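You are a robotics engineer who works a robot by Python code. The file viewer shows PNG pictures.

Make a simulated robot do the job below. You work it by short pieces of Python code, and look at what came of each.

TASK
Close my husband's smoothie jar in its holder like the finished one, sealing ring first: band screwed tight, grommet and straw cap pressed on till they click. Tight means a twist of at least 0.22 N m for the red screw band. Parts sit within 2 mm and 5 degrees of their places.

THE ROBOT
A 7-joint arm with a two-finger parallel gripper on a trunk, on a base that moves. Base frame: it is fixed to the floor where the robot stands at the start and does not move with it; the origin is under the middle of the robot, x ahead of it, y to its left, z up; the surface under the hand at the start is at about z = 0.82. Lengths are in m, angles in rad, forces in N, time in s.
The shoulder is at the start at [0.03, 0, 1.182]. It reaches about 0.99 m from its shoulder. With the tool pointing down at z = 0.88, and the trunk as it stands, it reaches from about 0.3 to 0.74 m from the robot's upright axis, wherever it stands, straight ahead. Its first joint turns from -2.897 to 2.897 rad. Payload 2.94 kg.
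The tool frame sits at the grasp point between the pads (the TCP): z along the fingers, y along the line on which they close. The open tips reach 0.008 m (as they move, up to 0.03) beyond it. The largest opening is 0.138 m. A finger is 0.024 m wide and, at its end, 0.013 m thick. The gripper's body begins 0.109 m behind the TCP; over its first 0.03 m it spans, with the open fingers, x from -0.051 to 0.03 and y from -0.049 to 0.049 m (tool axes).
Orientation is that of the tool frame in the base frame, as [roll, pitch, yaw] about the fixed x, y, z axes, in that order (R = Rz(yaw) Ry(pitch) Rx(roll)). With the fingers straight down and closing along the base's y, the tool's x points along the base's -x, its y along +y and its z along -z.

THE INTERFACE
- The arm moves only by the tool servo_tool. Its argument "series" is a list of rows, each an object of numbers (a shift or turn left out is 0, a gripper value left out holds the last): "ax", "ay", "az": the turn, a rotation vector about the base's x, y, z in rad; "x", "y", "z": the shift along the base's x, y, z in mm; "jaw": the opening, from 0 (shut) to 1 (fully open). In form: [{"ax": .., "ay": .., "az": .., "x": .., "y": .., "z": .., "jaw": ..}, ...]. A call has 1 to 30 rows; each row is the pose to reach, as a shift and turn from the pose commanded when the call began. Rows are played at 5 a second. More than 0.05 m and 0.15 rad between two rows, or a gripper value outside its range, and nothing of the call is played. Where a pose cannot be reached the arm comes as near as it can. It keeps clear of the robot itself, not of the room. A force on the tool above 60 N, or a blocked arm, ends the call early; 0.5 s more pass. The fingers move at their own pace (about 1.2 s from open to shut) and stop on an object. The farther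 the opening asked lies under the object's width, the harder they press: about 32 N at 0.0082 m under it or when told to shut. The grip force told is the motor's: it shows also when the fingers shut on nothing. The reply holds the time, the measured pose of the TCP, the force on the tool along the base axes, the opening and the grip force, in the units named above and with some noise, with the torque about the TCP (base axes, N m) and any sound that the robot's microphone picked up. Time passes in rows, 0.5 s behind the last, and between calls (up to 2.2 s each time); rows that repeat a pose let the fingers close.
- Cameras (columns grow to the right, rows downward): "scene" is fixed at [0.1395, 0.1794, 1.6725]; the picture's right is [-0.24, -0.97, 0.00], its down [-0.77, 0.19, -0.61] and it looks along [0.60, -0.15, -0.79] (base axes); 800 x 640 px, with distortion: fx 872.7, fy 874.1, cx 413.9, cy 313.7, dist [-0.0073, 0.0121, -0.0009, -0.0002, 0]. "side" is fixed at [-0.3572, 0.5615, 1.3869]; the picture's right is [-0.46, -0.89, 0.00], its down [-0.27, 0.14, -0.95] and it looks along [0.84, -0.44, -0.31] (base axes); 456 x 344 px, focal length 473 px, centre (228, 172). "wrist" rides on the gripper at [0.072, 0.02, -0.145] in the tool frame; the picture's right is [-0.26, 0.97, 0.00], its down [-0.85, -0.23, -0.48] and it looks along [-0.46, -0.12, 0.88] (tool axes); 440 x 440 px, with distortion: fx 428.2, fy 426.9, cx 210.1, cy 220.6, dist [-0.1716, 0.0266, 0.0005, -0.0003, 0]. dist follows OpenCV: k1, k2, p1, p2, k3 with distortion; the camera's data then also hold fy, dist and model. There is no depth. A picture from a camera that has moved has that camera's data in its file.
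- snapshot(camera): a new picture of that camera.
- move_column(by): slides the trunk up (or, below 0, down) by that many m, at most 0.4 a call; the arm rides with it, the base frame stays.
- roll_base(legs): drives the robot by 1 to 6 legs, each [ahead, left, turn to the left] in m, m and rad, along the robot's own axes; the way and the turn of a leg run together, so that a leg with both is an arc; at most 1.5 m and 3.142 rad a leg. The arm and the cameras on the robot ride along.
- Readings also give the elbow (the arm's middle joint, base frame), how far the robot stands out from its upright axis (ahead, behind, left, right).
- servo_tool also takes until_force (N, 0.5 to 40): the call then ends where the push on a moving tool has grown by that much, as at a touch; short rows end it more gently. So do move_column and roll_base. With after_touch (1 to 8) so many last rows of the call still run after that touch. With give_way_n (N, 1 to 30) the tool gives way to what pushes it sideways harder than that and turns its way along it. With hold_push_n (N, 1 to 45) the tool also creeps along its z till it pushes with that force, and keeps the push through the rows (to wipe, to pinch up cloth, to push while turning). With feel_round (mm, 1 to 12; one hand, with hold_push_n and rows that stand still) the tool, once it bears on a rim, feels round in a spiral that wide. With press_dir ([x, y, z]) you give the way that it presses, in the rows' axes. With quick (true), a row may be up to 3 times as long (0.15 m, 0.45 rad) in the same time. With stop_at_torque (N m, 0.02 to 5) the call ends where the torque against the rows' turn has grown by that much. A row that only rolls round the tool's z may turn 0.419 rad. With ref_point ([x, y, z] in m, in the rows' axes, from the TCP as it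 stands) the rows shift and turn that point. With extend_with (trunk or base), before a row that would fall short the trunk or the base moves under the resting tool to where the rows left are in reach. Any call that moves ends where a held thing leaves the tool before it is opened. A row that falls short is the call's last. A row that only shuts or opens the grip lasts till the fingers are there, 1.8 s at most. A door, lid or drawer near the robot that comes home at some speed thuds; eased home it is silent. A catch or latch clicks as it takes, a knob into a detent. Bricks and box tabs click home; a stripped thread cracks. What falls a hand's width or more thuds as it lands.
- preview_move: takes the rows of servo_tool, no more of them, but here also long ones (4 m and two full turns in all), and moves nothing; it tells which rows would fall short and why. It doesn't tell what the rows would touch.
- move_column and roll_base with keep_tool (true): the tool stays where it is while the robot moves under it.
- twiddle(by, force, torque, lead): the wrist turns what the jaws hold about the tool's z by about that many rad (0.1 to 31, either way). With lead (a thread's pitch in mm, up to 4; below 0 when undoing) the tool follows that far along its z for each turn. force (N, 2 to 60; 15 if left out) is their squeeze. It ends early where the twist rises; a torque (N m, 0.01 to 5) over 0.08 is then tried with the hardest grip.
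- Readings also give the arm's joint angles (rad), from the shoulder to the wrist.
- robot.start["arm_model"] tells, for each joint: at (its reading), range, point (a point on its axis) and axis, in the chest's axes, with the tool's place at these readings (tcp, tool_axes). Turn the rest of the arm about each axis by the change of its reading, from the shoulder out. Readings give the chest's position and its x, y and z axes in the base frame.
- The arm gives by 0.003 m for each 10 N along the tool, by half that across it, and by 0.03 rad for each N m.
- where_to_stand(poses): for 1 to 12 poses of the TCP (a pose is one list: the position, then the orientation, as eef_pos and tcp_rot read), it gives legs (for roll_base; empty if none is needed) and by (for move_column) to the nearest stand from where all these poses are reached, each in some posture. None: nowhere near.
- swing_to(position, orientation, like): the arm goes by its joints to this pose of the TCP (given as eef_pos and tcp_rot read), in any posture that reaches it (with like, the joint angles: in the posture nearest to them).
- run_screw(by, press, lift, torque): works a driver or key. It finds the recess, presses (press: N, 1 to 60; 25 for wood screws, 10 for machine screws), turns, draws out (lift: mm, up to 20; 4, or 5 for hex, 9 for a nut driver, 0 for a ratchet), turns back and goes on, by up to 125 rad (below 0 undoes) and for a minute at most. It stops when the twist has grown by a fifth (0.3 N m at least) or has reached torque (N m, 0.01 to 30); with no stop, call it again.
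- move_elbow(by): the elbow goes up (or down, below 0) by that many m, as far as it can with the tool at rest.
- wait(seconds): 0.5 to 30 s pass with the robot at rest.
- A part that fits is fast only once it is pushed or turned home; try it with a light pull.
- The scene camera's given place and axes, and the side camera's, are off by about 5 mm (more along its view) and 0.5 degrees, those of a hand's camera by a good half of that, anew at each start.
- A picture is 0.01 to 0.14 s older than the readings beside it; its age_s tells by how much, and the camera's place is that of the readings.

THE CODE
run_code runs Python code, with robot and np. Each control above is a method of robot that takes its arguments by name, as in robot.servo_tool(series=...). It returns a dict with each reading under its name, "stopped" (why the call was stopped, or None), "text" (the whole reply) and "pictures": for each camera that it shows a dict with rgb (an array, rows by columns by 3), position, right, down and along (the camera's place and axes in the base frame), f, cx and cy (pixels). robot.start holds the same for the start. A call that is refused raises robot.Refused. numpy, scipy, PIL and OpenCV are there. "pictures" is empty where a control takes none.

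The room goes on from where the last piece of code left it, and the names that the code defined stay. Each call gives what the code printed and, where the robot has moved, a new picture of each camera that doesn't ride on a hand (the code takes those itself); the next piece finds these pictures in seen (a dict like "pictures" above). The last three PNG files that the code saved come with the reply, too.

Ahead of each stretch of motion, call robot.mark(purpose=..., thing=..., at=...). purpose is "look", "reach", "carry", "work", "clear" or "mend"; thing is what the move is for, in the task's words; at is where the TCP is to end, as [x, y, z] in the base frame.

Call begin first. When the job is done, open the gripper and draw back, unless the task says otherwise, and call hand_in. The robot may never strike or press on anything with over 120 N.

Request:
begin()

```text
The code runs in /workdir/runs/start0.
time: 0.0
eef_pos: [0.4196, -0.1056, 1.1053]
tcp_rot: [3.141, 0.001, -3.14]
force: [-0.5, 0.1, 0.1]
moment: [0.0, 0.02, -0.01]
width: 0.1376
grasp_force: 0.0
joint angles: [0.356, 0.152, 0.096, 1.974, -0.017, 1.016, -0.251]
elbow: [0.1174, -0.0293, 1.5332]
trunk travel left (down, up): [-0.403, 0.051]
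robot x, y, heading: [0.0006, -0.0021, -0.001]
stands out: [0.47, 0.283, 0.283, 0.283]
chest position: [-0.0001, 0.0007, 1.1824]
chest axes: [[1.0, 0.0, 0.0], [0.0, 1.0, 0.0], [0.0, 0.0, 1.0]]
at 0 s; pictures: scene, side
```

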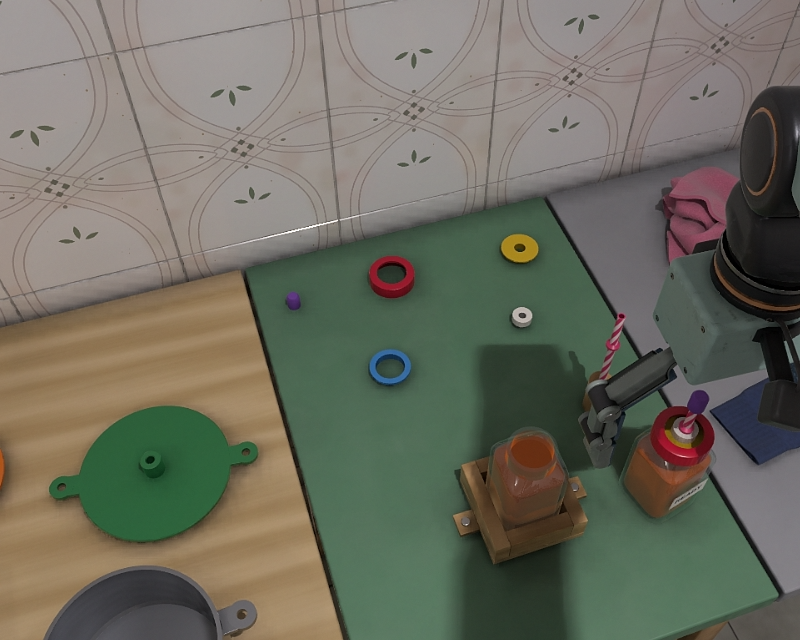

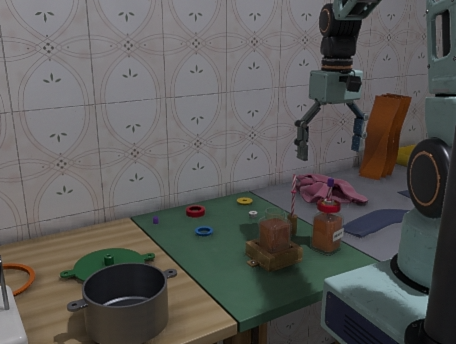

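```python
import cv2, json
from PIL import Image
print(robot.start.keys())
print({k:v for k,v in robot.start.items() if k not in('pictures','text')})
P0=robot.start['pictures']
for k,v in P0.items():
    print(k,{a:b for a,b in v.items() if a!='rgb'})
w=robot.snapshot(camera='wrist')
print(w['text'])
W0=w['pictures']['wrist']
print({a:b for a,b in W0.items() if a!='rgb'})
def save(img,name,box=None,s=1):
    im=Image.fromarray(np.asarray(img).astype(np.uint8))
    if box: im=im.crop(box)
    if s!=1: im=im.resize((int(im.width*s),int(im.height*s)),Image.BICUBIC)
    im.save(name)
save(W0['rgb'],'w.png',s=2)
save(P0['scene']['rgb'],'a.png',(440,290,760,580),3.5)
save(P0['scene']['rgb'],'b.png',(260,210,560,410),3.5)
```

```text
dict_keys(['stopped', 'text', 'time', 'eef_pos', 'tcp_rot', 'force', 'moment', 'width', 'grasp_force', 'joint angles', 'elbow', 'trunk travel left (down, up)', 'robot x, y, heading', 'stands out', 'chest position', 'chest axes', 'pictures', 'arm_model'])
{'stopped': None, 'time': 0.0, 'eef_pos': [0.4196, -0.1056, 1.1053], 'tcp_rot': [3.141, 0.001, -3.14], 'force': [-0.5, 0.1, 0.1], 'moment': [0.0, 0.02, -0.01], 'width': 0.1376, 'grasp_force': 0.0, 'joint angles': [0.356, 0.152, 0.096, 1.974, -0.017, 1.016, -0.251], 'elbow': [0.1174, -0.0293, 1.5332], 'trunk travel left (down, up)': [-0.403, 0.051], 'robot x, y, heading': [0.0006, -0.0021, -0.001], 'stands out': [0.47, 0.283, 0.283, 0.283], 'chest position': [-0.0001, 0.0007, 1.1824], 'chest axes': [[1.0, 0.0, 0.0], [0.0, 1.0, 0.0], [0.0, 0.0, 1.0]], 'arm_model': {'at': [0.35535, 0.15149, 0.09687, 1.97449, -0.01728, 1.01648, -0.25045], 'range': [[-2.86234, 2.86234], [-1.46608, 2.05949], [-2.56563, 2.56563], [0.03491, 2.56563], [-2.86234, 2.86234], [-2.00713, 2.00713], [-3.00197, 3.00197]], 'point':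 [[0.03, 0.0, -0.14], [0.03, 0.0, 0.0], [0.0453, -0.0057, 0.1068], [0.1136, -0.0275, 0.3507], [0.2232, -0.0562, 0.3209], [0.4192, -0.1064, 0.1956], [0.4192, -0.1064, 0.1256]], 'axis': [[0.0, 0.0, -1.0], [0.348, 0.9375, 0.0], [0.1415, -0.0525, 0.9886], [0.2568, 0.9664, 0.0146], [0.8237, -0.2109, -0.5264], [0.248, 0.9688, -0.0001], [-0.0001, -0.0001, -1.0]], 'slides': [False, False, False, False, False, False, False], 'tcp': [0.4192, -0.1064, -0.0764], 'tool_axes': [[-1.0, 0.0001, 0.0001], [0.0001, 1.0, -0.0001], [-0.0001, -0.0001, -1.0]]}}
scene {'position': array([0.1395, 0.1794, 1.6725]), 'right': array([-0.2422, -0.9702,  0.    ]), 'down': array([-0.765,  0.191, -0.615]), 'along': array([ 0.5967, -0.149 , -0.7885]), 'f': 872.7, 'cx': 413.9, 'cy': 313.7, 'fy': 874.1, 'dist': array([-0.0073,  0.0121, -0.0009, -0.0002,  0.    ]), 'model': 'radial', 'age_s': 0.046}
wrist {'position': array([ 0.3479, -0.0879,  1.2515]), 'right': array([2.636e-01, 9.647e-01, 6.000e-04]), 'down': array([ 0.8489, -0.2322,  0.4748]), 'along': array([ 0.4582, -0.1247, -0.88  ]), 'f': 428.2, 'cx': 210.1, 'cy': 220.6, 'fy': 426.9, 'dist': array([-0.1716,  0.0266,  0.0005, -0.0003,  0.    ]), 'model': 'radial', 'age_s': 0.045}
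side {'position': array([-0.3572,  0.5615,  1.3869]), 'right': array([-0.4646, -0.8855,  0.    ]), 'down': array([-0.2732,  0.1434, -0.9512]), 'along': array([ 0.8423, -0.442 , -0.3085]), 'f': 472.6, 'cx': 228.0, 'cy': 172.0, 'age_s': 0.033}
taken
{'position': array([ 0.3479, -0.0879,  1.2515]), 'right': array([2.636e-01, 9.647e-01, 6.000e-04]), 'down': array([ 0.8489, -0.2322,  0.4748]), 'along': array([ 0.4582, -0.1247, -0.88  ]), 'f': 428.2, 'cx': 210.1, 'cy': 220.6, 'fy': 426.9, 'dist': array([-0.1716,  0.0266,  0.0005, -0.0003,  0.    ]), 'model': 'radial', 'age_s': 0.045}
at 0 s; pictures: w.png, a.png, b.png
```

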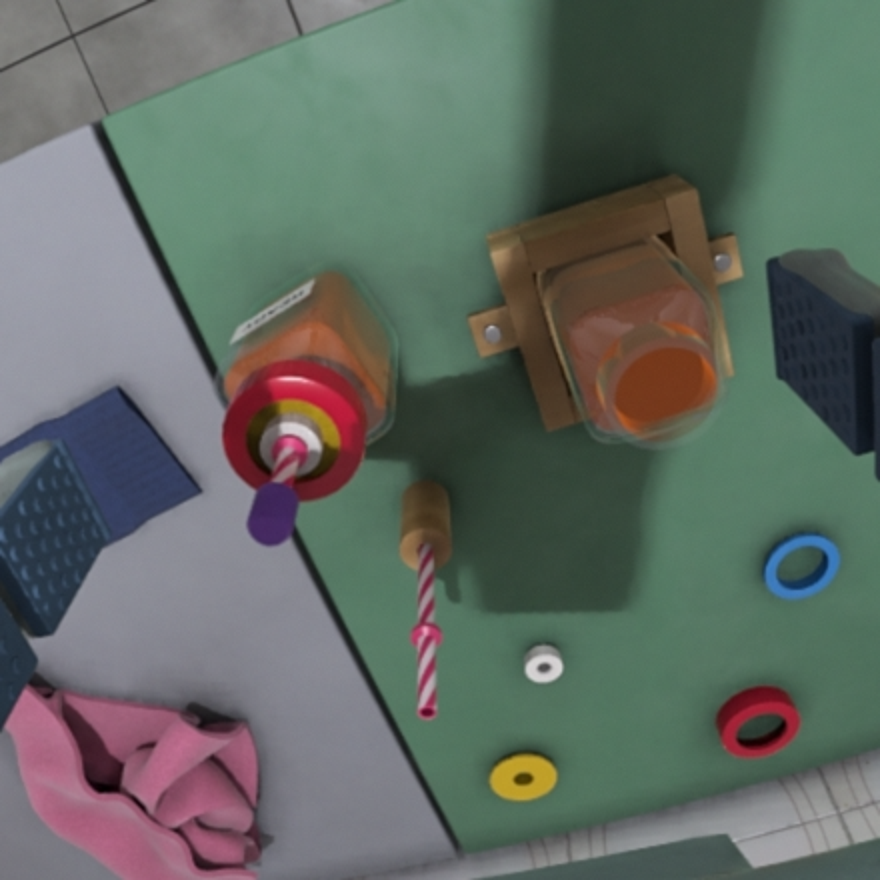

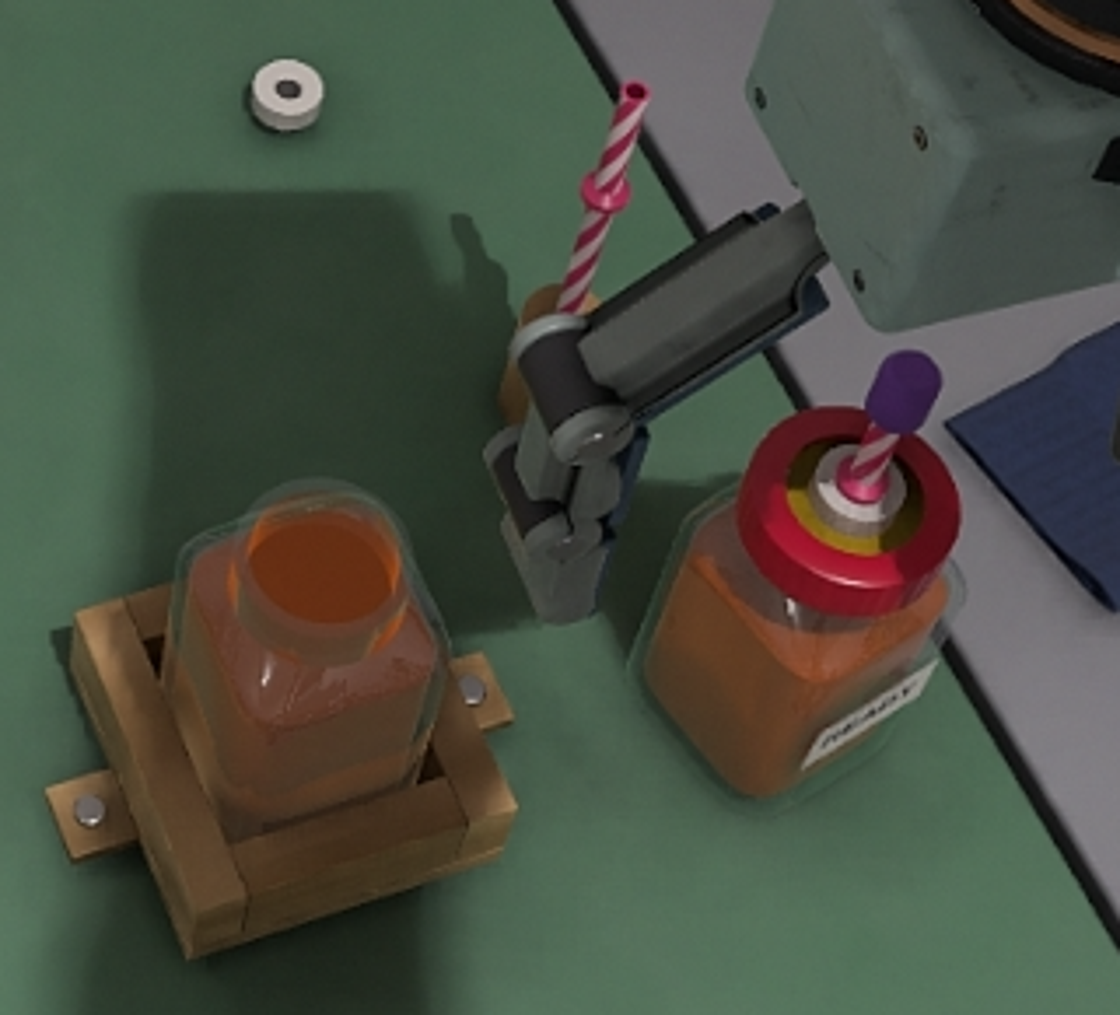

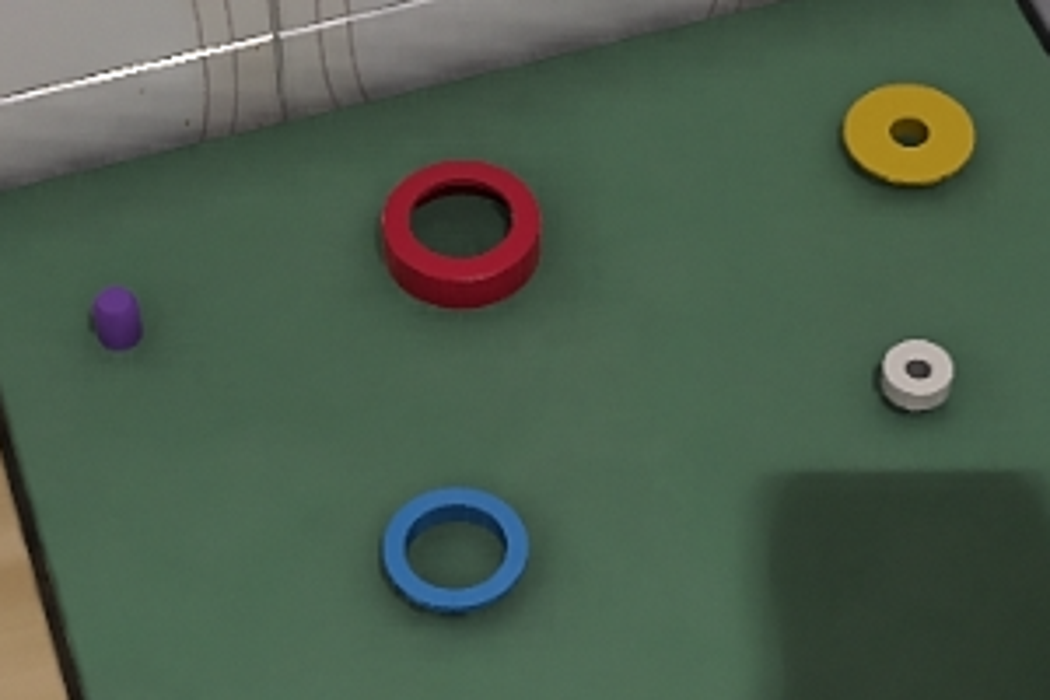

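```python
from scipy.spatial.transform import Rotation as Rot
from scipy.optimize import least_squares
def KD(c):
    K=np.array([[c['f'],0,c['cx']],[0,c.get('fy',c['f']),c['cy']],[0,0,1.]])
    return K,np.array(c.get('dist',np.zeros(5)),float)
def Rc(c):
    M=np.array([c['right'],c['down'],c['along']],float)
    u,s,v=np.linalg.svd(M); return u@v
def proj(c,P):
    P=np.atleast_2d(np.array(P,float)); K,D=KD(c)
    X=(P-c['position'])@Rc(c).T
    uv,_=cv2.projectPoints(X.reshape(-1,1,3),np.zeros(3),np.zeros(3),K,D)
    return uv.reshape(-1,2)
def ray(c,uv):
    K,D=KD(c)
    p=cv2.undistortPointsIter(np.array(uv,float).reshape(-1,1,2),K,D,None,None,(3,100,1e-10)).reshape(-1,2)
    d=np.c_[p,np.ones(len(p))]@Rc(c)
    return (d/np.linalg.norm(d,axis=1)[:,None])
def onz(c,uv,z):
    d=ray(c,uv); t=(z-c['position'][2])/d[:,2]
    return np.squeeze(c['position']+d*t[:,None])
def tri(obs):
    A=np.zeros((3,3));b=np.zeros(3)
    for c,uv in obs:
        d=ray(c,uv)[0]; M=np.eye(3)-np.outer(d,d); A+=M; b+=M@c['position']
    p=np.linalg.solve(A,b)
    return p,[np.round(proj(c,p)[0]-uv,1) for c,uv in obs]
def avg(cam,n=8):
    L=[robot.snapshot(camera=cam)['pictures'][cam] for _ in range(n)]
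    c=dict(L[-1]); c['rgb']=np.mean([l['rgb'].astype(float) for l in L],0)
    c['position']=np.mean([l['position'] for l in L],0)
    for k in('right','down','along'): c[k]=np.mean([l[k] for l in L],0)
    return c
S0=avg('scene');D0=avg('side');W0=avg('wrist')
print(robot.snapshot(camera='side').keys())
np.set_printoptions(precision=4,suppress=True,linewidth=150)
pts={'ring':((390.2,366.7),(401,283)),'lid':((519.6,247.6),(261.8,389)),'band':((391.8,272.5),(380,364)),'grommet':((522.2,315.3),(272,333.6)),
'strawtop':((621.4,316.3),(213.6,355.5)),'strawbead':((613,345),(213.5,317.5)),'capdone':((700.3,398),(136,260)),'screwL':((465.5,521.5),(361,130.5)),'screwR':((574.8,487),(246,167)),'jar':((532,448.5),(332.5,197))}
for k,(a,b) in pts.items():
    print(k,*tri([(S0,a),(W0,b)]))
save(D0['rgb']*1.4,'a.png',(230,165,360,285),8)
save(W0['rgb'],'w.png',(100,120,240,290),6)
save(W0['rgb'],'b.png',(230,80,390,240),6)
```

```text
dict_keys(['stopped', 'text', 'taken', 'pictures'])
ring [0.7149 0.0639 0.8272] [array([ 0.5, -3.9]), array([ 0.3, -3.7])]
lid [ 0.8543 -0.1445  0.8302] [array([ 2.4, -3.5]), array([ 1.9, -3.2])]
band [0.8512 0.0289 0.833 ] [array([ 1.3, -3.6]), array([ 1. , -3.3])]
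grommet [ 0.7458 -0.1104  0.8327] [array([ 1.5, -3.8]), array([ 1.3, -3.6])]
strawtop [ 0.6079 -0.1532  0.9887] [array([ 2.7, -3.9]), array([ 2.9, -4.8])]
strawbead [ 0.6105 -0.1544  0.9364] [array([ 1.7, -3.9]), array([ 1.7, -4.3])]
capdone [ 0.5022 -0.1871  0.984 ] [array([ 0.3, -2.8]), array([ 0.4, -3.5])]
screwL [0.5071 0.0328 0.8204] [array([-0.8, -2.3]), array([-0.8, -2.2])]
screwR [ 0.5202 -0.0948  0.8118] [array([-0.8, -2. ]), array([-0.7, -1.9])]
jar [ 0.5133 -0.0297  0.9379] [array([-0.5, -2.9]), array([-0.6, -3.3])]
at 0 s; pictures: a.png, w.png, b.png
```

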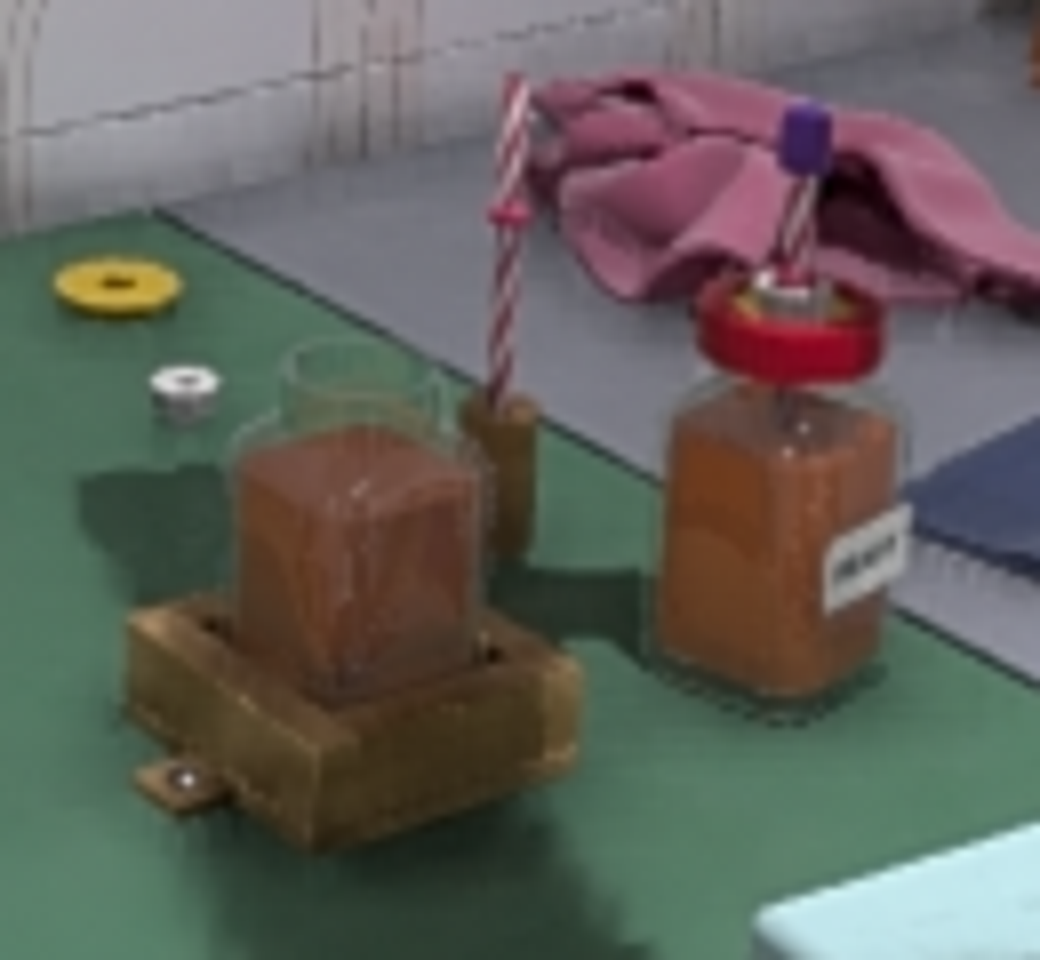

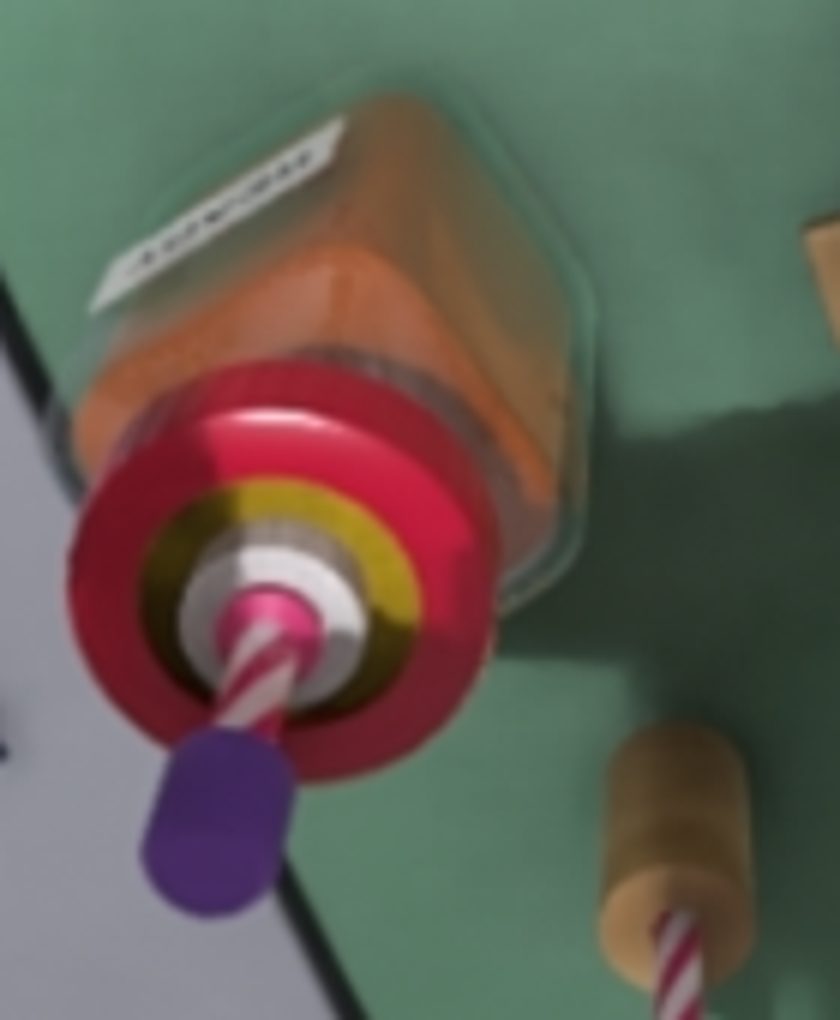

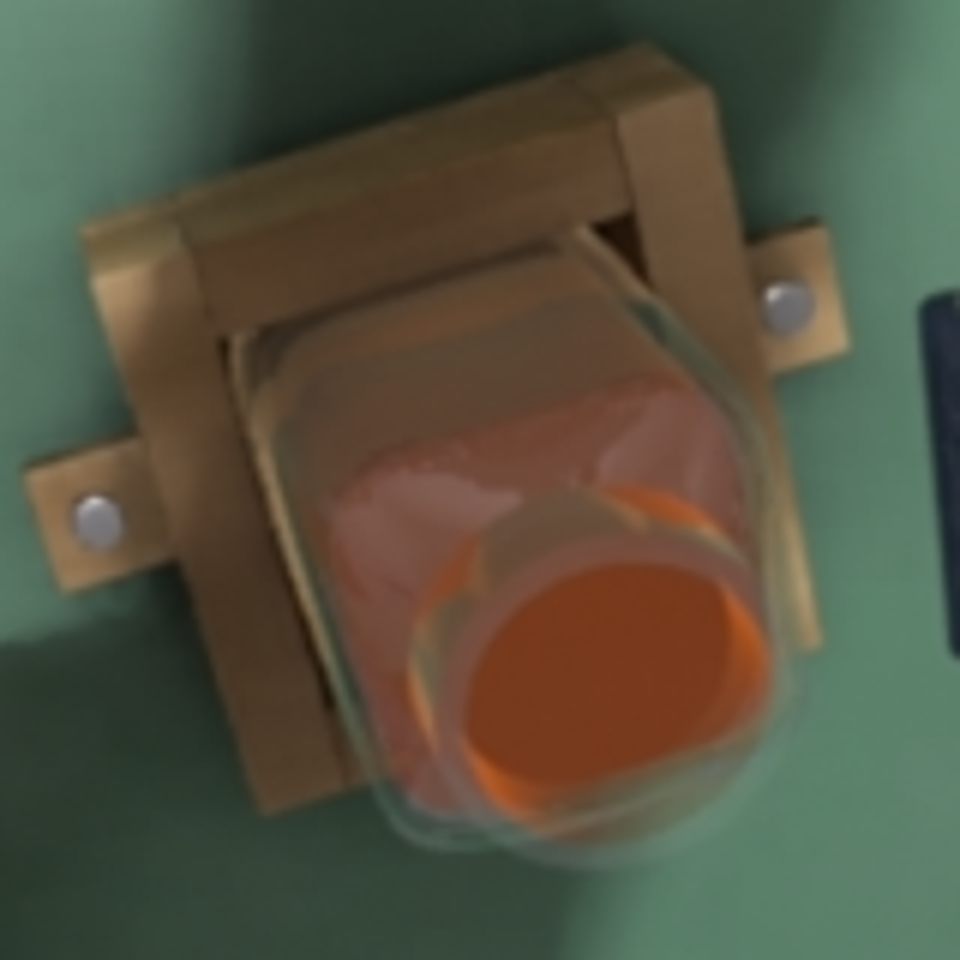

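```python
print('cap',onz(S0,(293.5,304),0.82))
print('front edge',onz(S0,(779,597),0.82),onz(S0,(660,637),0.82),onz(W0,(52,60),0.82),onz(W0,(200,0),0.82))
print('back edge',onz(S0,(247,271),0.82),onz(S0,(545,199),0.82),onz(W0,(231,427),0.82),onz(W0,(439,374),0.82))
dn=[np.pi,0,np.pi]
poses=[[0.715,0.064,0.825]+dn,[0.858,-0.145,0.825]+dn,[0.855,0.029,0.825]+dn,[0.845,0.15,0.825]+dn,[0.513,-0.03,0.93]+dn,[0.513,-0.03,1.1]+dn,[0.61,-0.154,1.1]+dn,[0.858,-0.145,0.9]+dn]
r=robot.where_to_stand(poses=poses);print(r)
for p in poses: print(p[:3],robot.where_to_stand(poses=[p])['text'])
save(D0['rgb']*1.4,'a.png',None,2.5)
save(D0['rgb']*1.4,'b.png',(140,185,270,245),9)
save(W0['rgb']*1.2,'w.png',(230,250,430,410),6)
```

```text
cap [0.8359 0.1606 0.82  ]
front edge [ 0.3522 -0.2464  0.82  ] [ 0.3447 -0.1161  0.82  ] [ 0.3557 -0.2525  0.82  ] [ 0.3442 -0.0964  0.82  ]
back edge [0.9042 0.21   0.82  ] [ 0.9352 -0.2058  0.82  ] [ 0.9542 -0.2177  0.82  ] [0.9323 0.1257 0.82  ]
{'stopped': None, 'text': 'legs: None\nby: None', 'legs': None, 'by': None, 'pictures': {}}
[0.715, 0.064, 0.825] legs: [[0.075, 0.0, 0.0]]
by: 0.0
[0.858, -0.145, 0.825] legs: None
by: None
[0.855, 0.029, 0.825] legs: None
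by: None
[0.845, 0.15, 0.825] legs: None
by: None
[0.513, -0.03, 0.93] legs: []
by: 0.0
[0.513, -0.03, 1.1] legs: []
by: 0.0
[0.61, -0.154, 1.1] legs: [[0.075, 0.0, 0.0]]
by: 0.0
[0.858, -0.145, 0.9] legs: None
by: None
at 0 s; pictures: scene, side, a.png, b.png, w.png
```

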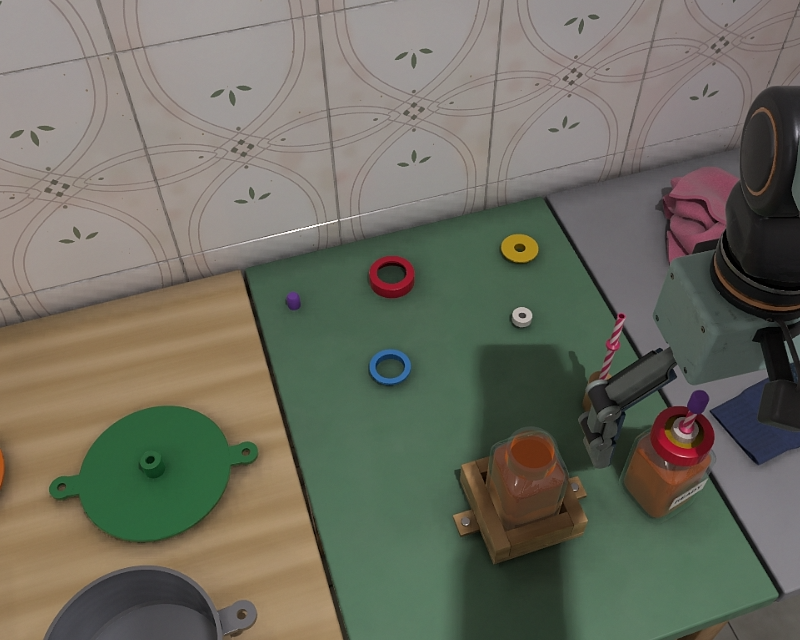

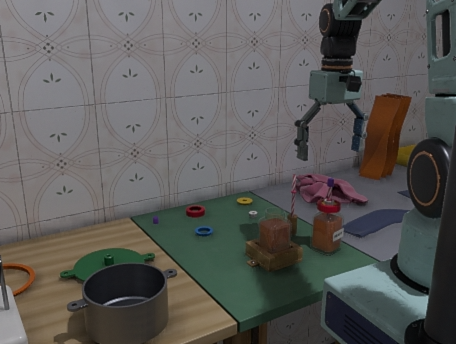

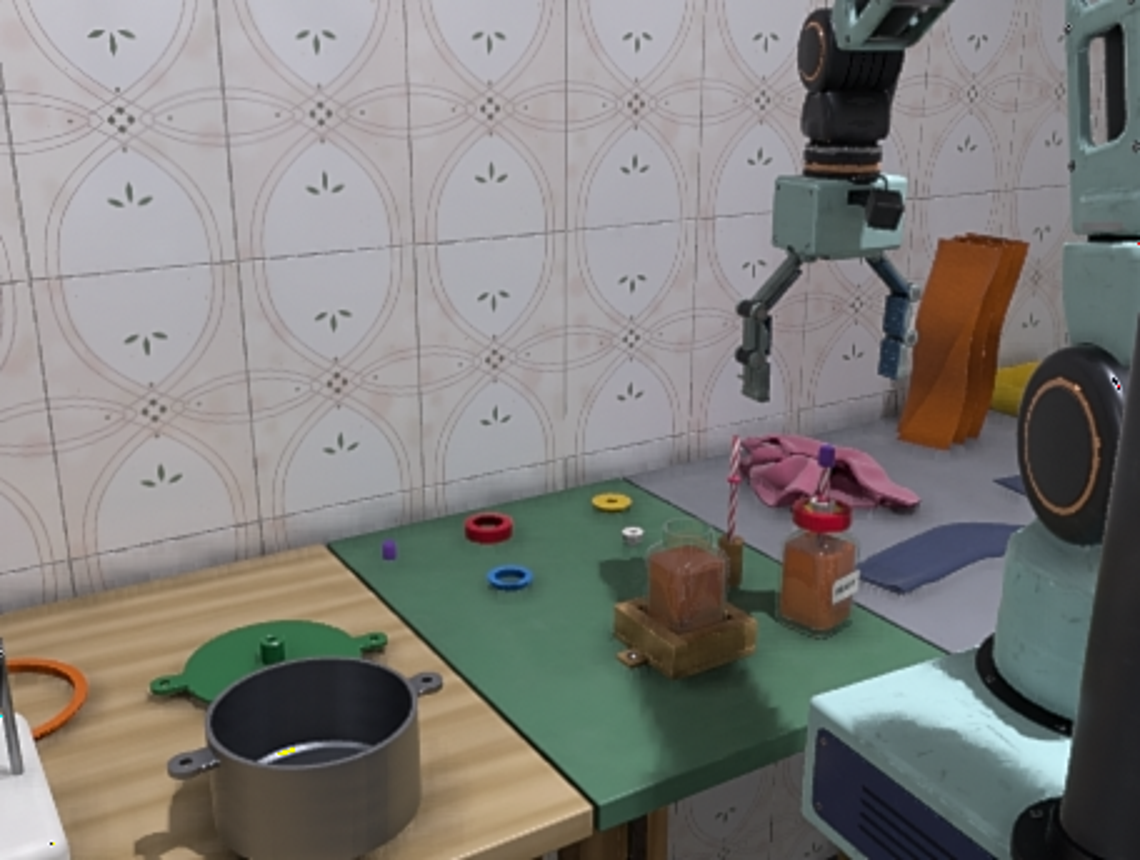

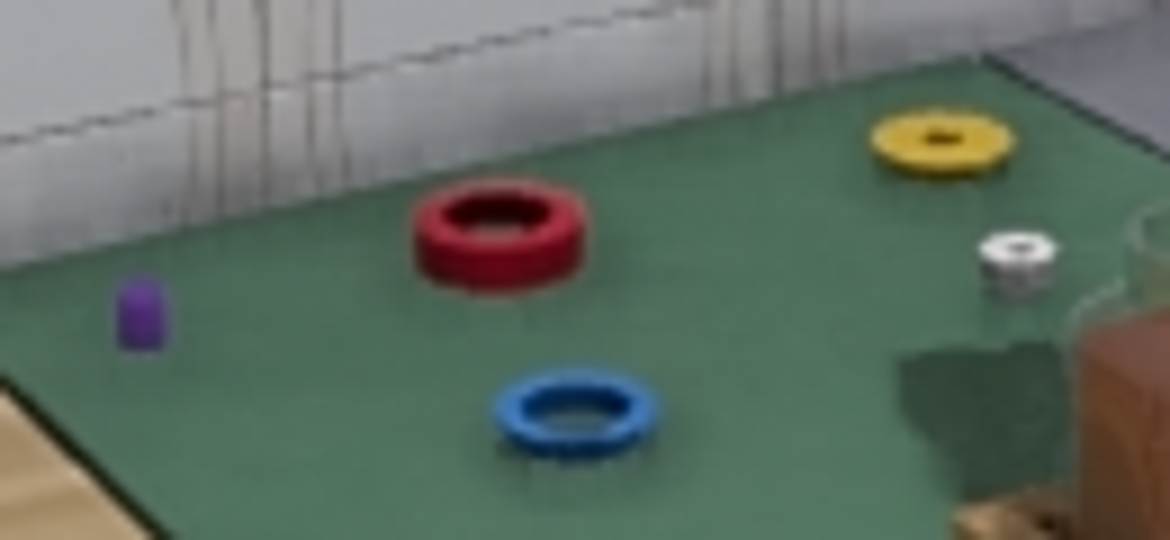

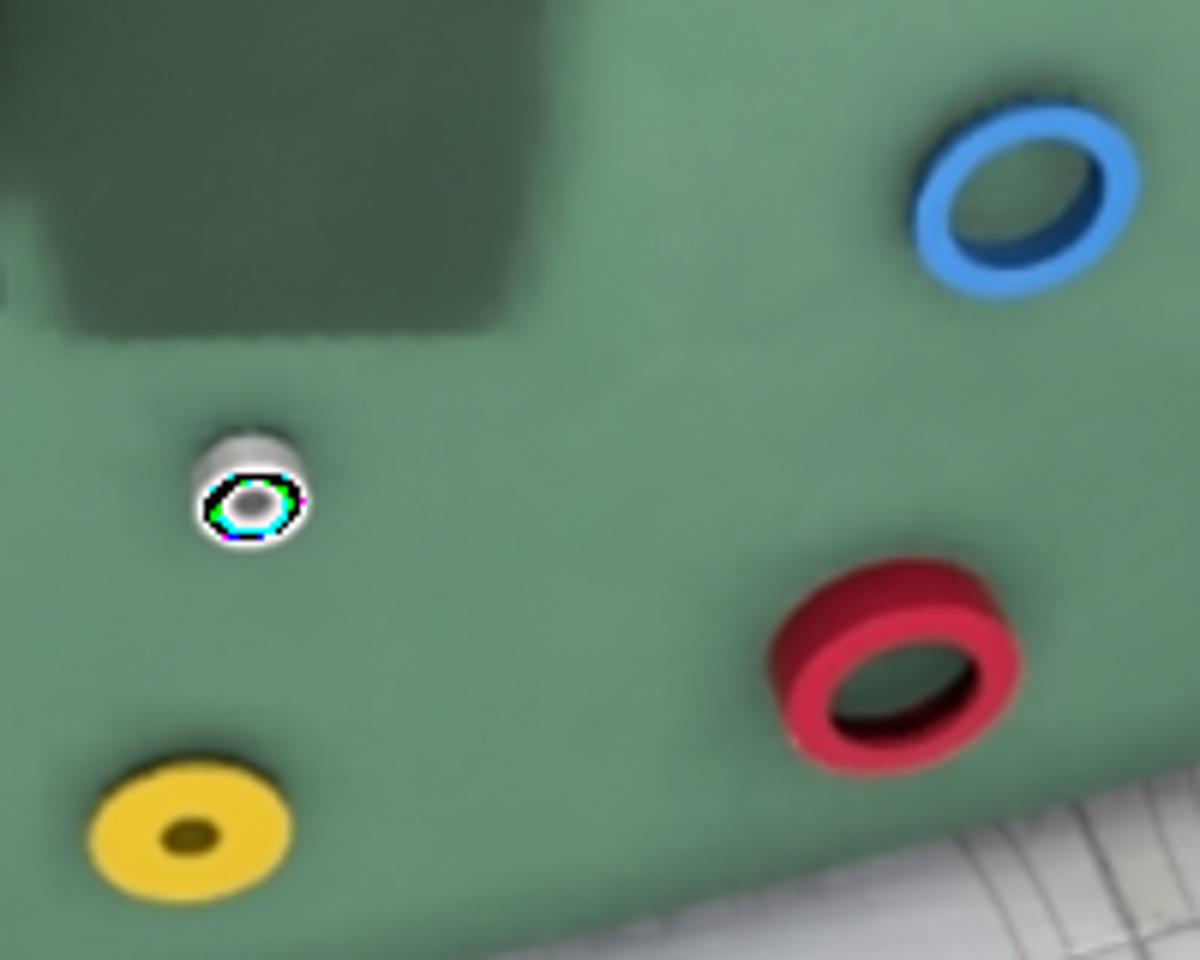

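```python
def save(img,name,box=None,s=1):
    im=Image.fromarray(np.clip(np.asarray(img),0,255).astype(np.uint8))
    if box: im=im.crop(box)
    if s!=1: im=im.resize((int(im.width*s),int(im.height*s)),Image.BICUBIC)
    im.save(name)
RD=Rot.from_euler('xyz',dn)
def ori(tilt=0,yaw=0):
    # tilt>0: fingers point forward (away from robot)
    return Rot.from_euler('z',yaw,degrees=True)*Rot.from_euler('y',-tilt,degrees=True)*RD
print(ori(20).as_matrix())
for x in (0.72,0.74,0.76,0.78,0.80,0.82,0.84):
    print(x,repr(robot.where_to_stand(poses=[[x,0.029,0.825]+dn])['text']))
for t in (5,10,15,20,25,30,35):
    print(t,[repr(robot.where_to_stand(poses=[p[:3]+list(ori(t,np.degrees(np.arctan2(p[1],p[0]))).as_euler('xyz'))])['text']) for p in poses[1:4]])
p0=np.array(robot.start['eef_pos'])
for p in poses[:4]:
    d=(np.array(p[:3])-p0)*1000
    print(robot.preview_move(series=[dict(x=d[0],y=d[1],z=d[2])])['text'])
save(D0['rgb']*2.2,'a.png',(200,240,456,344),5)
save(S0['rgb']*1.8,'b.png',(640,560,800,640),6)
```

```text
[[-0.9397  0.      0.342 ]
 [ 0.      1.      0.    ]
 [-0.342   0.     -0.9397]]
0.72 'legs: [[0.075, 0.0, 0.0]]\nby: 0.0'
0.74 'legs: [[0.075, 0.0, 0.0]]\nby: 0.0'
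0.76 'legs: [[0.075, 0.0, 0.0]]\nby: 0.0'
0.78 'legs: [[0.075, 0.0, 0.0]]\nby: -0.1'
0.8 'legs: None\nby: None'
0.82 'legs: None\nby: None'
0.84 'legs: None\nby: None'
5 ["'legs: None\\nby: None'", "'legs: None\\nby: None'", "'legs: [[0.3, 0.525, 0.0]]\\nby: -0.3'"]
10 ["'legs: None\\nby: None'", "'legs: None\\nby: None'", "'legs: [[0.3, 0.525, 0.0]]\\nby: -0.3'"]
15 ["'legs: None\\nby: None'", "'legs: None\\nby: None'", "'legs: [[0.075, 0.075, 0.0]]\\nby: -0.1'"]
20 ["'legs: [[0.075, -0.075, 0.0]]\\nby: -0.1'", "'legs: [[0.075, 0.0, 0.0]]\\nby: -0.1'", "'legs: [[0.075, 0.075, 0.0]]\\nby: -0.1'"]
25 ["'legs: [[0.075, -0.075, 0.0]]\\nby: -0.1'", "'legs: [[0.075, 0.0, 0.0]]\\nby: -0.1'", "'legs: [[0.075, 0.075, 0.0]]\\nby: -0.1'"]
30 ["'legs: [[0.075, -0.075, 0.0]]\\nby: -0.1'", "'legs: [[0.075, 0.0, 0.0]]\\nby: -0.1'", "'legs: [[0.075, 0.075, 0.0]]\\nby: -0.1'"]
35 ["'legs: [[0.075, -0.075, 0.0]]\\nby: -0.1'", "'legs: [[0.075, 0.0, 0.0]]\\nby: -0.1'", "'legs: [[0.075, 0.075, 0.0]]\\nby: -0.1'"]
every row is in reach
would fall short: row 1 (row 1: the arm is stretched; short by 0.151 m and 0.0 rad; no clear posture reaches the last pose from here; it does with the base 0.2 m ahead and 0.0 to the left; with extend_with the robot looks for a place from which the rows are in reach)
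would fall short: row 1 (row 1: the arm is stretched; short by 0.137 m and 0.0 rad; no clear posture reaches the last pose from here; it does with the base 0.2 m ahead and 0.0 to the left; with extend_with the robot looks for a place from which the rows are in reach)
would fall short: row 1 (row 1: the arm is stretched; short by 0.142 m and 0.0 rad; no clear posture reaches the last pose from here; it does with the base 0.2 m ahead and 0.0 to the left; with extend_with the robot looks for a place from which the rows are in reach)
at 0 s; pictures: scene, side, a.png, b.png
```

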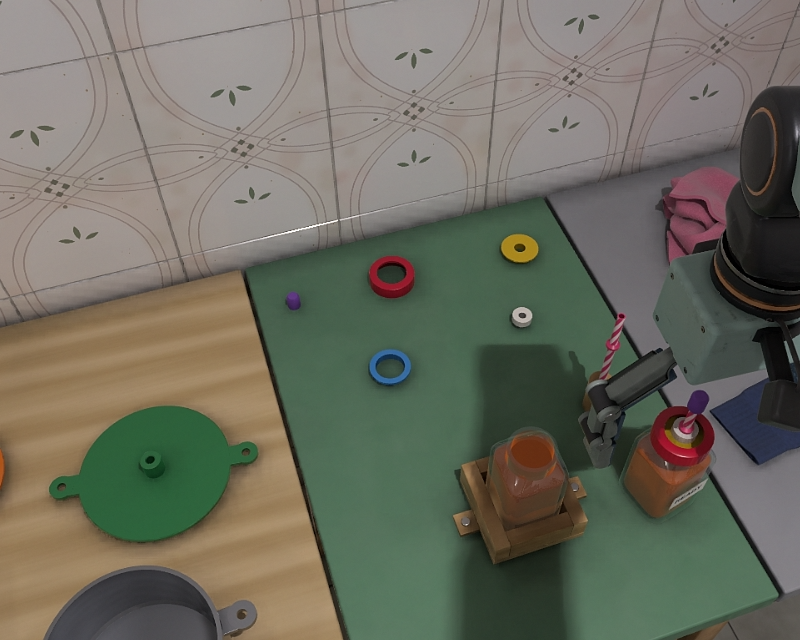

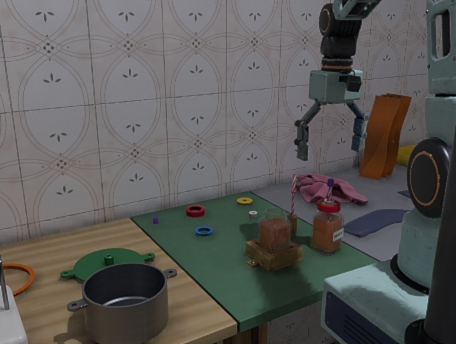

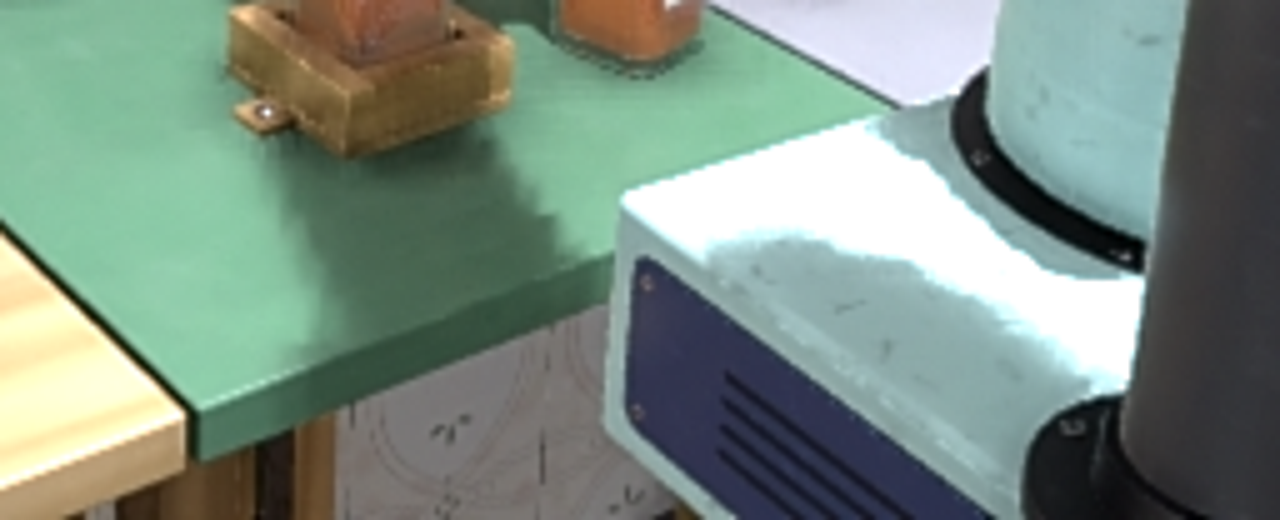

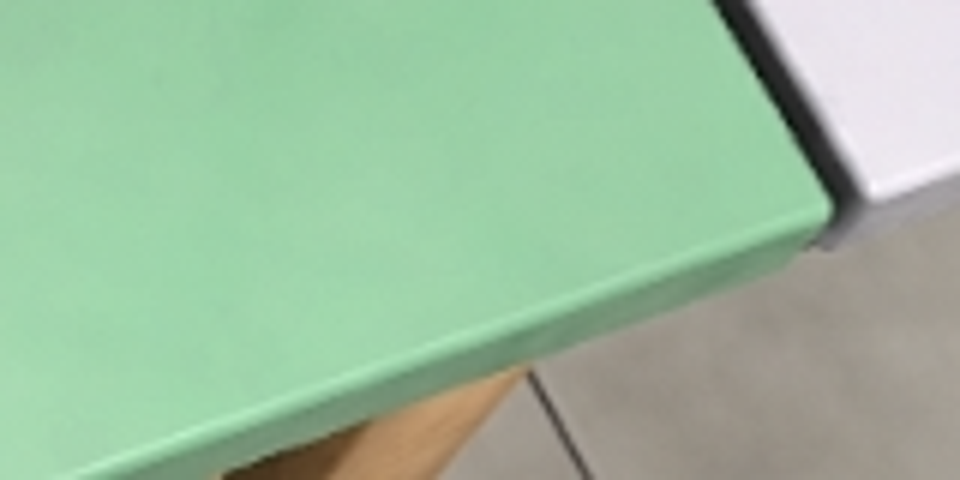

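```python
feat={ # scene, wrist, side
'ring':((389.8,366.3),(400.7,282.8),(203.6,230.0)),
'lid':((519.4,247.3),(261.3,388.8),(244.3,199.8)),
'band':((391.3,272.2),(380.2,364.3),(195.2,208.2)),
'grommet':((521.8,315.0),(271.7,333.4),(252.7,212.1)),
'strawtop':((621.0,315.8),(213.4,355.5),(293.9,174.2)),
'strawbead':((612.6,344.5),(213.2,317.2),(293.2,191.2)),
'screwL':((465.2,521.0),(361.0,130.8),(252.8,261.8)),
'screwR':((574.3,486.5),(245.8,166.6),None),
'cornerFR':((778.5,594.5),(52,59.5),None),
'hold1':((495,553.5),(348.3,94.3),(269.6,260.2)),
'hold2':((587,520),(245.3,125.7),(302,247.5)),
}
def pert(c,p,tool=None):
    # p: rotvec (camera axes), shift (camera axes)
    d=dict(c); R=Rc(c); R2=Rot.from_rotvec(p[:3]).as_matrix()@R
    d['right'],d['down'],d['along']=R2; d['position']=c['position']+R.T@p[3:6]; return d
names=list(feat)
X0=np.array([tri([(c,u) for c,u in zip((S0,W0,D0),feat[k]) if u])[0] for k in names])
def res(v):
    cs=[pert(S0,v[:6]),pert(W0,v[6:12]),pert(D0,v[12:18])]; X=v[18:].reshape(-1,3); r=[]
    for k,x in zip(names,X):
        for c,u in zip(cs,feat[k]):
            if u: r+=list((proj(c,x)[0]-u)/0.5)
    sg=np.array([.006]*3+[.004,.004,.007])
    return np.r_[r,v[:6]/sg,v[6:12]/sg/.55,v[12:18]/sg]
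s=least_squares(res,np.r_[np.zeros(18),X0.ravel()],loss='soft_l1')
print(s.x[:18].reshape(3,6)); print(np.round(s.fun,1))
for k,x in zip(names,s.x[18:].reshape(-1,3)): print(k,x)
cS,cW,cD=s.x[:6],s.x[6:12],s.x[12:18]
S,W,D=pert(S0,cS),pert(W0,cW),pert(D0,cD)
FL=onz(D,(239.3,321.5),0.82);FR=onz(S,(778.5,594.5),0.82);BL=onz(S,(247,271),0.82);BR=onz(S,(545,199),0.82)
print(FL,FR,BL,BR)
print('cap',tri([(S,(293,300.5)),(D,(155.3,219.5))]))
# leg edges: vertical planes through camera
for c,u in ((S,(728,622)),(S,(712,640)),(S,(700,631)),(S,(677,639)),(D,(266.5,325)),(D,(259,328))):
    d=ray(c,u)[0]; print(u,[np.round((c['position']+d*(x-c['position'][0])/d[0]),3) for x in (0.36,0.38,0.40,0.42,0.45)])
for y in (-0.4,-0.3,-0.25,0.2,0.25,0.3,0.35):
    print(y,repr(robot.where_to_stand(poses=[[0.78,y,0.825]+dn])['text']))
```

```text
[[-0.0025 -0.0042 -0.0069 -0.     -0.0049 -0.0038]
 [ 0.0019 -0.0009  0.0034  0.0004 -0.0011  0.0021]
 [ 0.0035 -0.0075  0.0004  0.0015 -0.0006  0.001 ]]
[-0.3  0.3 -0.1  0.3  0.5 -0.   0.1 -0.   0.1 -0.  -0.2  0.   0.1  0.5  0.1  0.9 -0.2  0.4  0.2 -0.3  0.3 -0.2  0.1  0.3  0.3 -0.6  0.3 -0.5  0.1
 -0.   0.1 -0.3  0.1 -0.2 -0.   0.  -0.1  0.6 -0.2  0.3 -0.4 -0.7  0.1  0.1  0.1  0.1 -0.5  0.  -0.5 -0.  -0.7 -1.3 -1.  -4.4 -0.6 -0.4  0.6  0.7
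  1.1  1.2  1.1  0.4 -0.4 -0.7 -1.2 -0.  -1.2 -0.5  0.6 -0.3  1.   0.2 -0.5  0.5  0.6 -1.3  0.1  0.4 -0.2  0.1]
ring [0.7141 0.0613 0.8329]
lid [ 0.8538 -0.1467  0.8346]
band [0.8488 0.0266 0.8404]
grommet [ 0.7425 -0.1114  0.8407]
strawtop [ 0.6084 -0.1547  0.9917]
strawbead [ 0.6076 -0.1545  0.9439]
screwL [0.5062 0.0303 0.8297]
screwR [ 0.5147 -0.0939  0.8306]
cornerFR [ 0.3564 -0.2516  0.8206]
hold1 [0.4563 0.0159 0.8542]
hold2 [ 0.4641 -0.0842  0.8581]
[0.3279 0.1674 0.82  ] [ 0.3565 -0.2522  0.82  ] [0.9155 0.204  0.82  ] [ 0.9434 -0.216   0.82  ]
cap (array([0.8407, 0.155 , 0.8337]), [array([-0.3, -0.1]), array([0.1, 0. ])])
(728, 622) [array([ 0.36 , -0.219,  0.753]), array([ 0.38 , -0.256,  0.669]), array([ 0.4  , -0.292,  0.585]), array([ 0.42 , -0.328,  0.5  ]), array([ 0.45 , -0.383,  0.373])]
(712, 640) [array([ 0.36 , -0.218,  0.696]), array([ 0.38 , -0.254,  0.606]), array([ 0.4  , -0.29 ,  0.516]), array([ 0.42 , -0.326,  0.427]), array([ 0.45 , -0.381,  0.292])]
(700, 631) [array([ 0.36 , -0.188,  0.748]), array([ 0.38 , -0.222,  0.663]), array([ 0.4  , -0.256,  0.579]), array([ 0.42 , -0.289,  0.494]), array([ 0.45 , -0.34 ,  0.366])]
(677, 639) [array([ 0.36 , -0.164,  0.742]), array([ 0.38 , -0.195,  0.656]), array([ 0.4  , -0.226,  0.571]), array([ 0.42 , -0.258,  0.485]), array([ 0.45 , -0.305,  0.357])]
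(266.5, 325) [array([0.36 , 0.082, 0.762]), array([0.38 , 0.069, 0.745]), array([0.4  , 0.055, 0.727]), array([0.42 , 0.042, 0.71 ]), array([0.45 , 0.022, 0.684])]
(259, 328) [array([0.36 , 0.101, 0.761]), array([0.38 , 0.088, 0.744]), array([0.4  , 0.075, 0.726]), array([0.42 , 0.062, 0.709]), array([0.45 , 0.043, 0.682])]
-0.4 'legs: [[0.225, -0.6, 0.0]]\nby: 0.0'
-0.3 'legs: [[0.3, -0.6, 0.0]]\nby: -0.3'
-0.25 'legs: [[0.3, -0.6, 0.0]]\nby: -0.3'
0.2 'legs: [[0.3, 0.525, 0.0]]\nby: -0.3'
0.25 'legs: [[0.3, 0.525, 0.0]]\nby: -0.3'
0.3 'legs: [[0.3, 0.525, 0.0]]\nby: -0.3'
0.35 'legs: [[0.3, 0.525, 0.0]]\nby: -0.3'
at 0 s; pictures: scene, side
```

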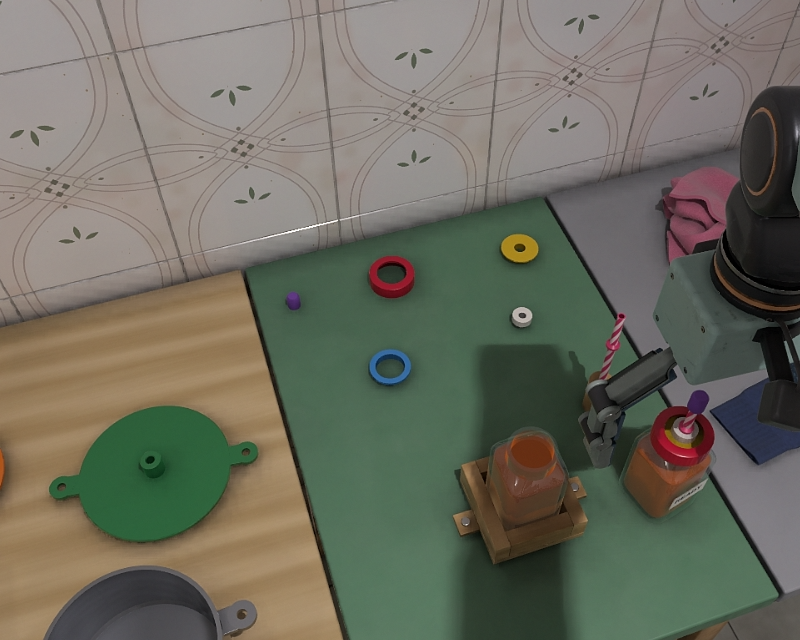

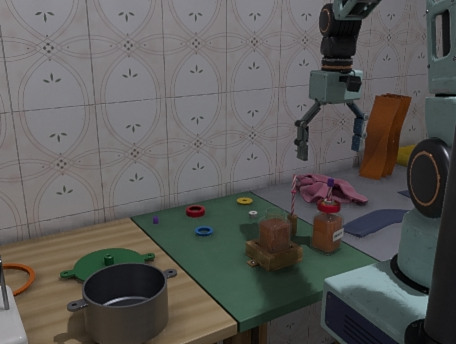

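```python
LOG=[]
def show(r):
    LOG.append(r)
    print({k:r[k] for k in ('stopped','time','eef_pos','tcp_rot','force','moment','width','grasp_force') if k in r})
    extra=[k for k in r if k not in ('stopped','time','eef_pos','tcp_rot','force','moment','width','grasp_force','text','pictures','joint angles','elbow','trunk travel left (down, up)','robot x, y, heading','stands out','chest position','chest axes')]
    for k in extra: print('  ',k,':',r[k])
    print('   q',r.get('joint angles'),'base',r.get('robot x, y, heading'),'chest',r.get('chest position'))
    return r
print([robot.snapshot(camera='wrist')['pictures']['wrist']['position'] for _ in range(3)])
robot.mark(purpose='reach',thing='sealing ring',at=[0.714,0.061,0.853])
r=show(robot.roll_base(legs=[[0.083,-0.025,0]]))
print(r['text'])
W1=avg('wrist');S1=avg('scene');D1=avg('side')
print({a:b for a,b in W1.items() if a!='rgb'})
save(W1['rgb'],'w.png',None,2.3)
```

```text
[array([ 0.3479, -0.0879,  1.2515]), array([ 0.3479, -0.0879,  1.2515]), array([ 0.3479, -0.0879,  1.2515])]
{'stopped': None, 'time': 1.3, 'eef_pos': [0.5024, -0.1334, 1.1064], 'tcp_rot': [3.141, 0.001, -3.14], 'force': [-0.9, -0.3, 0.0], 'moment': [-0.03, 0.01, -0.03], 'width': 0.1376, 'grasp_force': 0.1}
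   q [0.356, 0.152, 0.096, 1.974, -0.017, 1.018, -0.251] base [0.0843, -0.0283, -0.001] chest [0.0832, -0.0254, 1.1827]
time: 1.3
eef_pos: [0.5024, -0.1334, 1.1064]
tcp_rot: [3.141, 0.001, -3.14]
force: [-0.9, -0.3, 0.0]
moment: [-0.03, 0.01, -0.03]
width: 0.1376
grasp_force: 0.1
joint angles: [0.356, 0.152, 0.096, 1.974, -0.017, 1.018, -0.251]
elbow: [0.1968, -0.0552, 1.5353]
trunk travel left (down, up): [-0.403, 0.051]
robot x, y, heading: [0.0843, -0.0283, -0.001]
stands out: [0.47, 0.283, 0.283, 0.283]
chest position: [0.0832, -0.0254, 1.1827]
chest axes: [[1.0, 0.0, -0.0002], [0.0, 1.0, 0.0001], [0.0002, -0.0001, 1.0]]
{'position': array([ 0.4309, -0.1124,  1.2504]), 'right': array([ 0.2617,  0.9651, -0.0002]), 'down': array([ 0.8484, -0.23  ,  0.4769]), 'along': array([ 0.4602, -0.1249, -0.879 ]), 'f': 428.2, 'cx': 210.1, 'cy': 220.6, 'fy': 426.9, 'dist': array([-0.1716,  0.0266,  0.0005, -0.0003,  0.    ]), 'model': 'radial', 'age_s': 0.021}
at 1 s; pictures: scene, side, w.png
```

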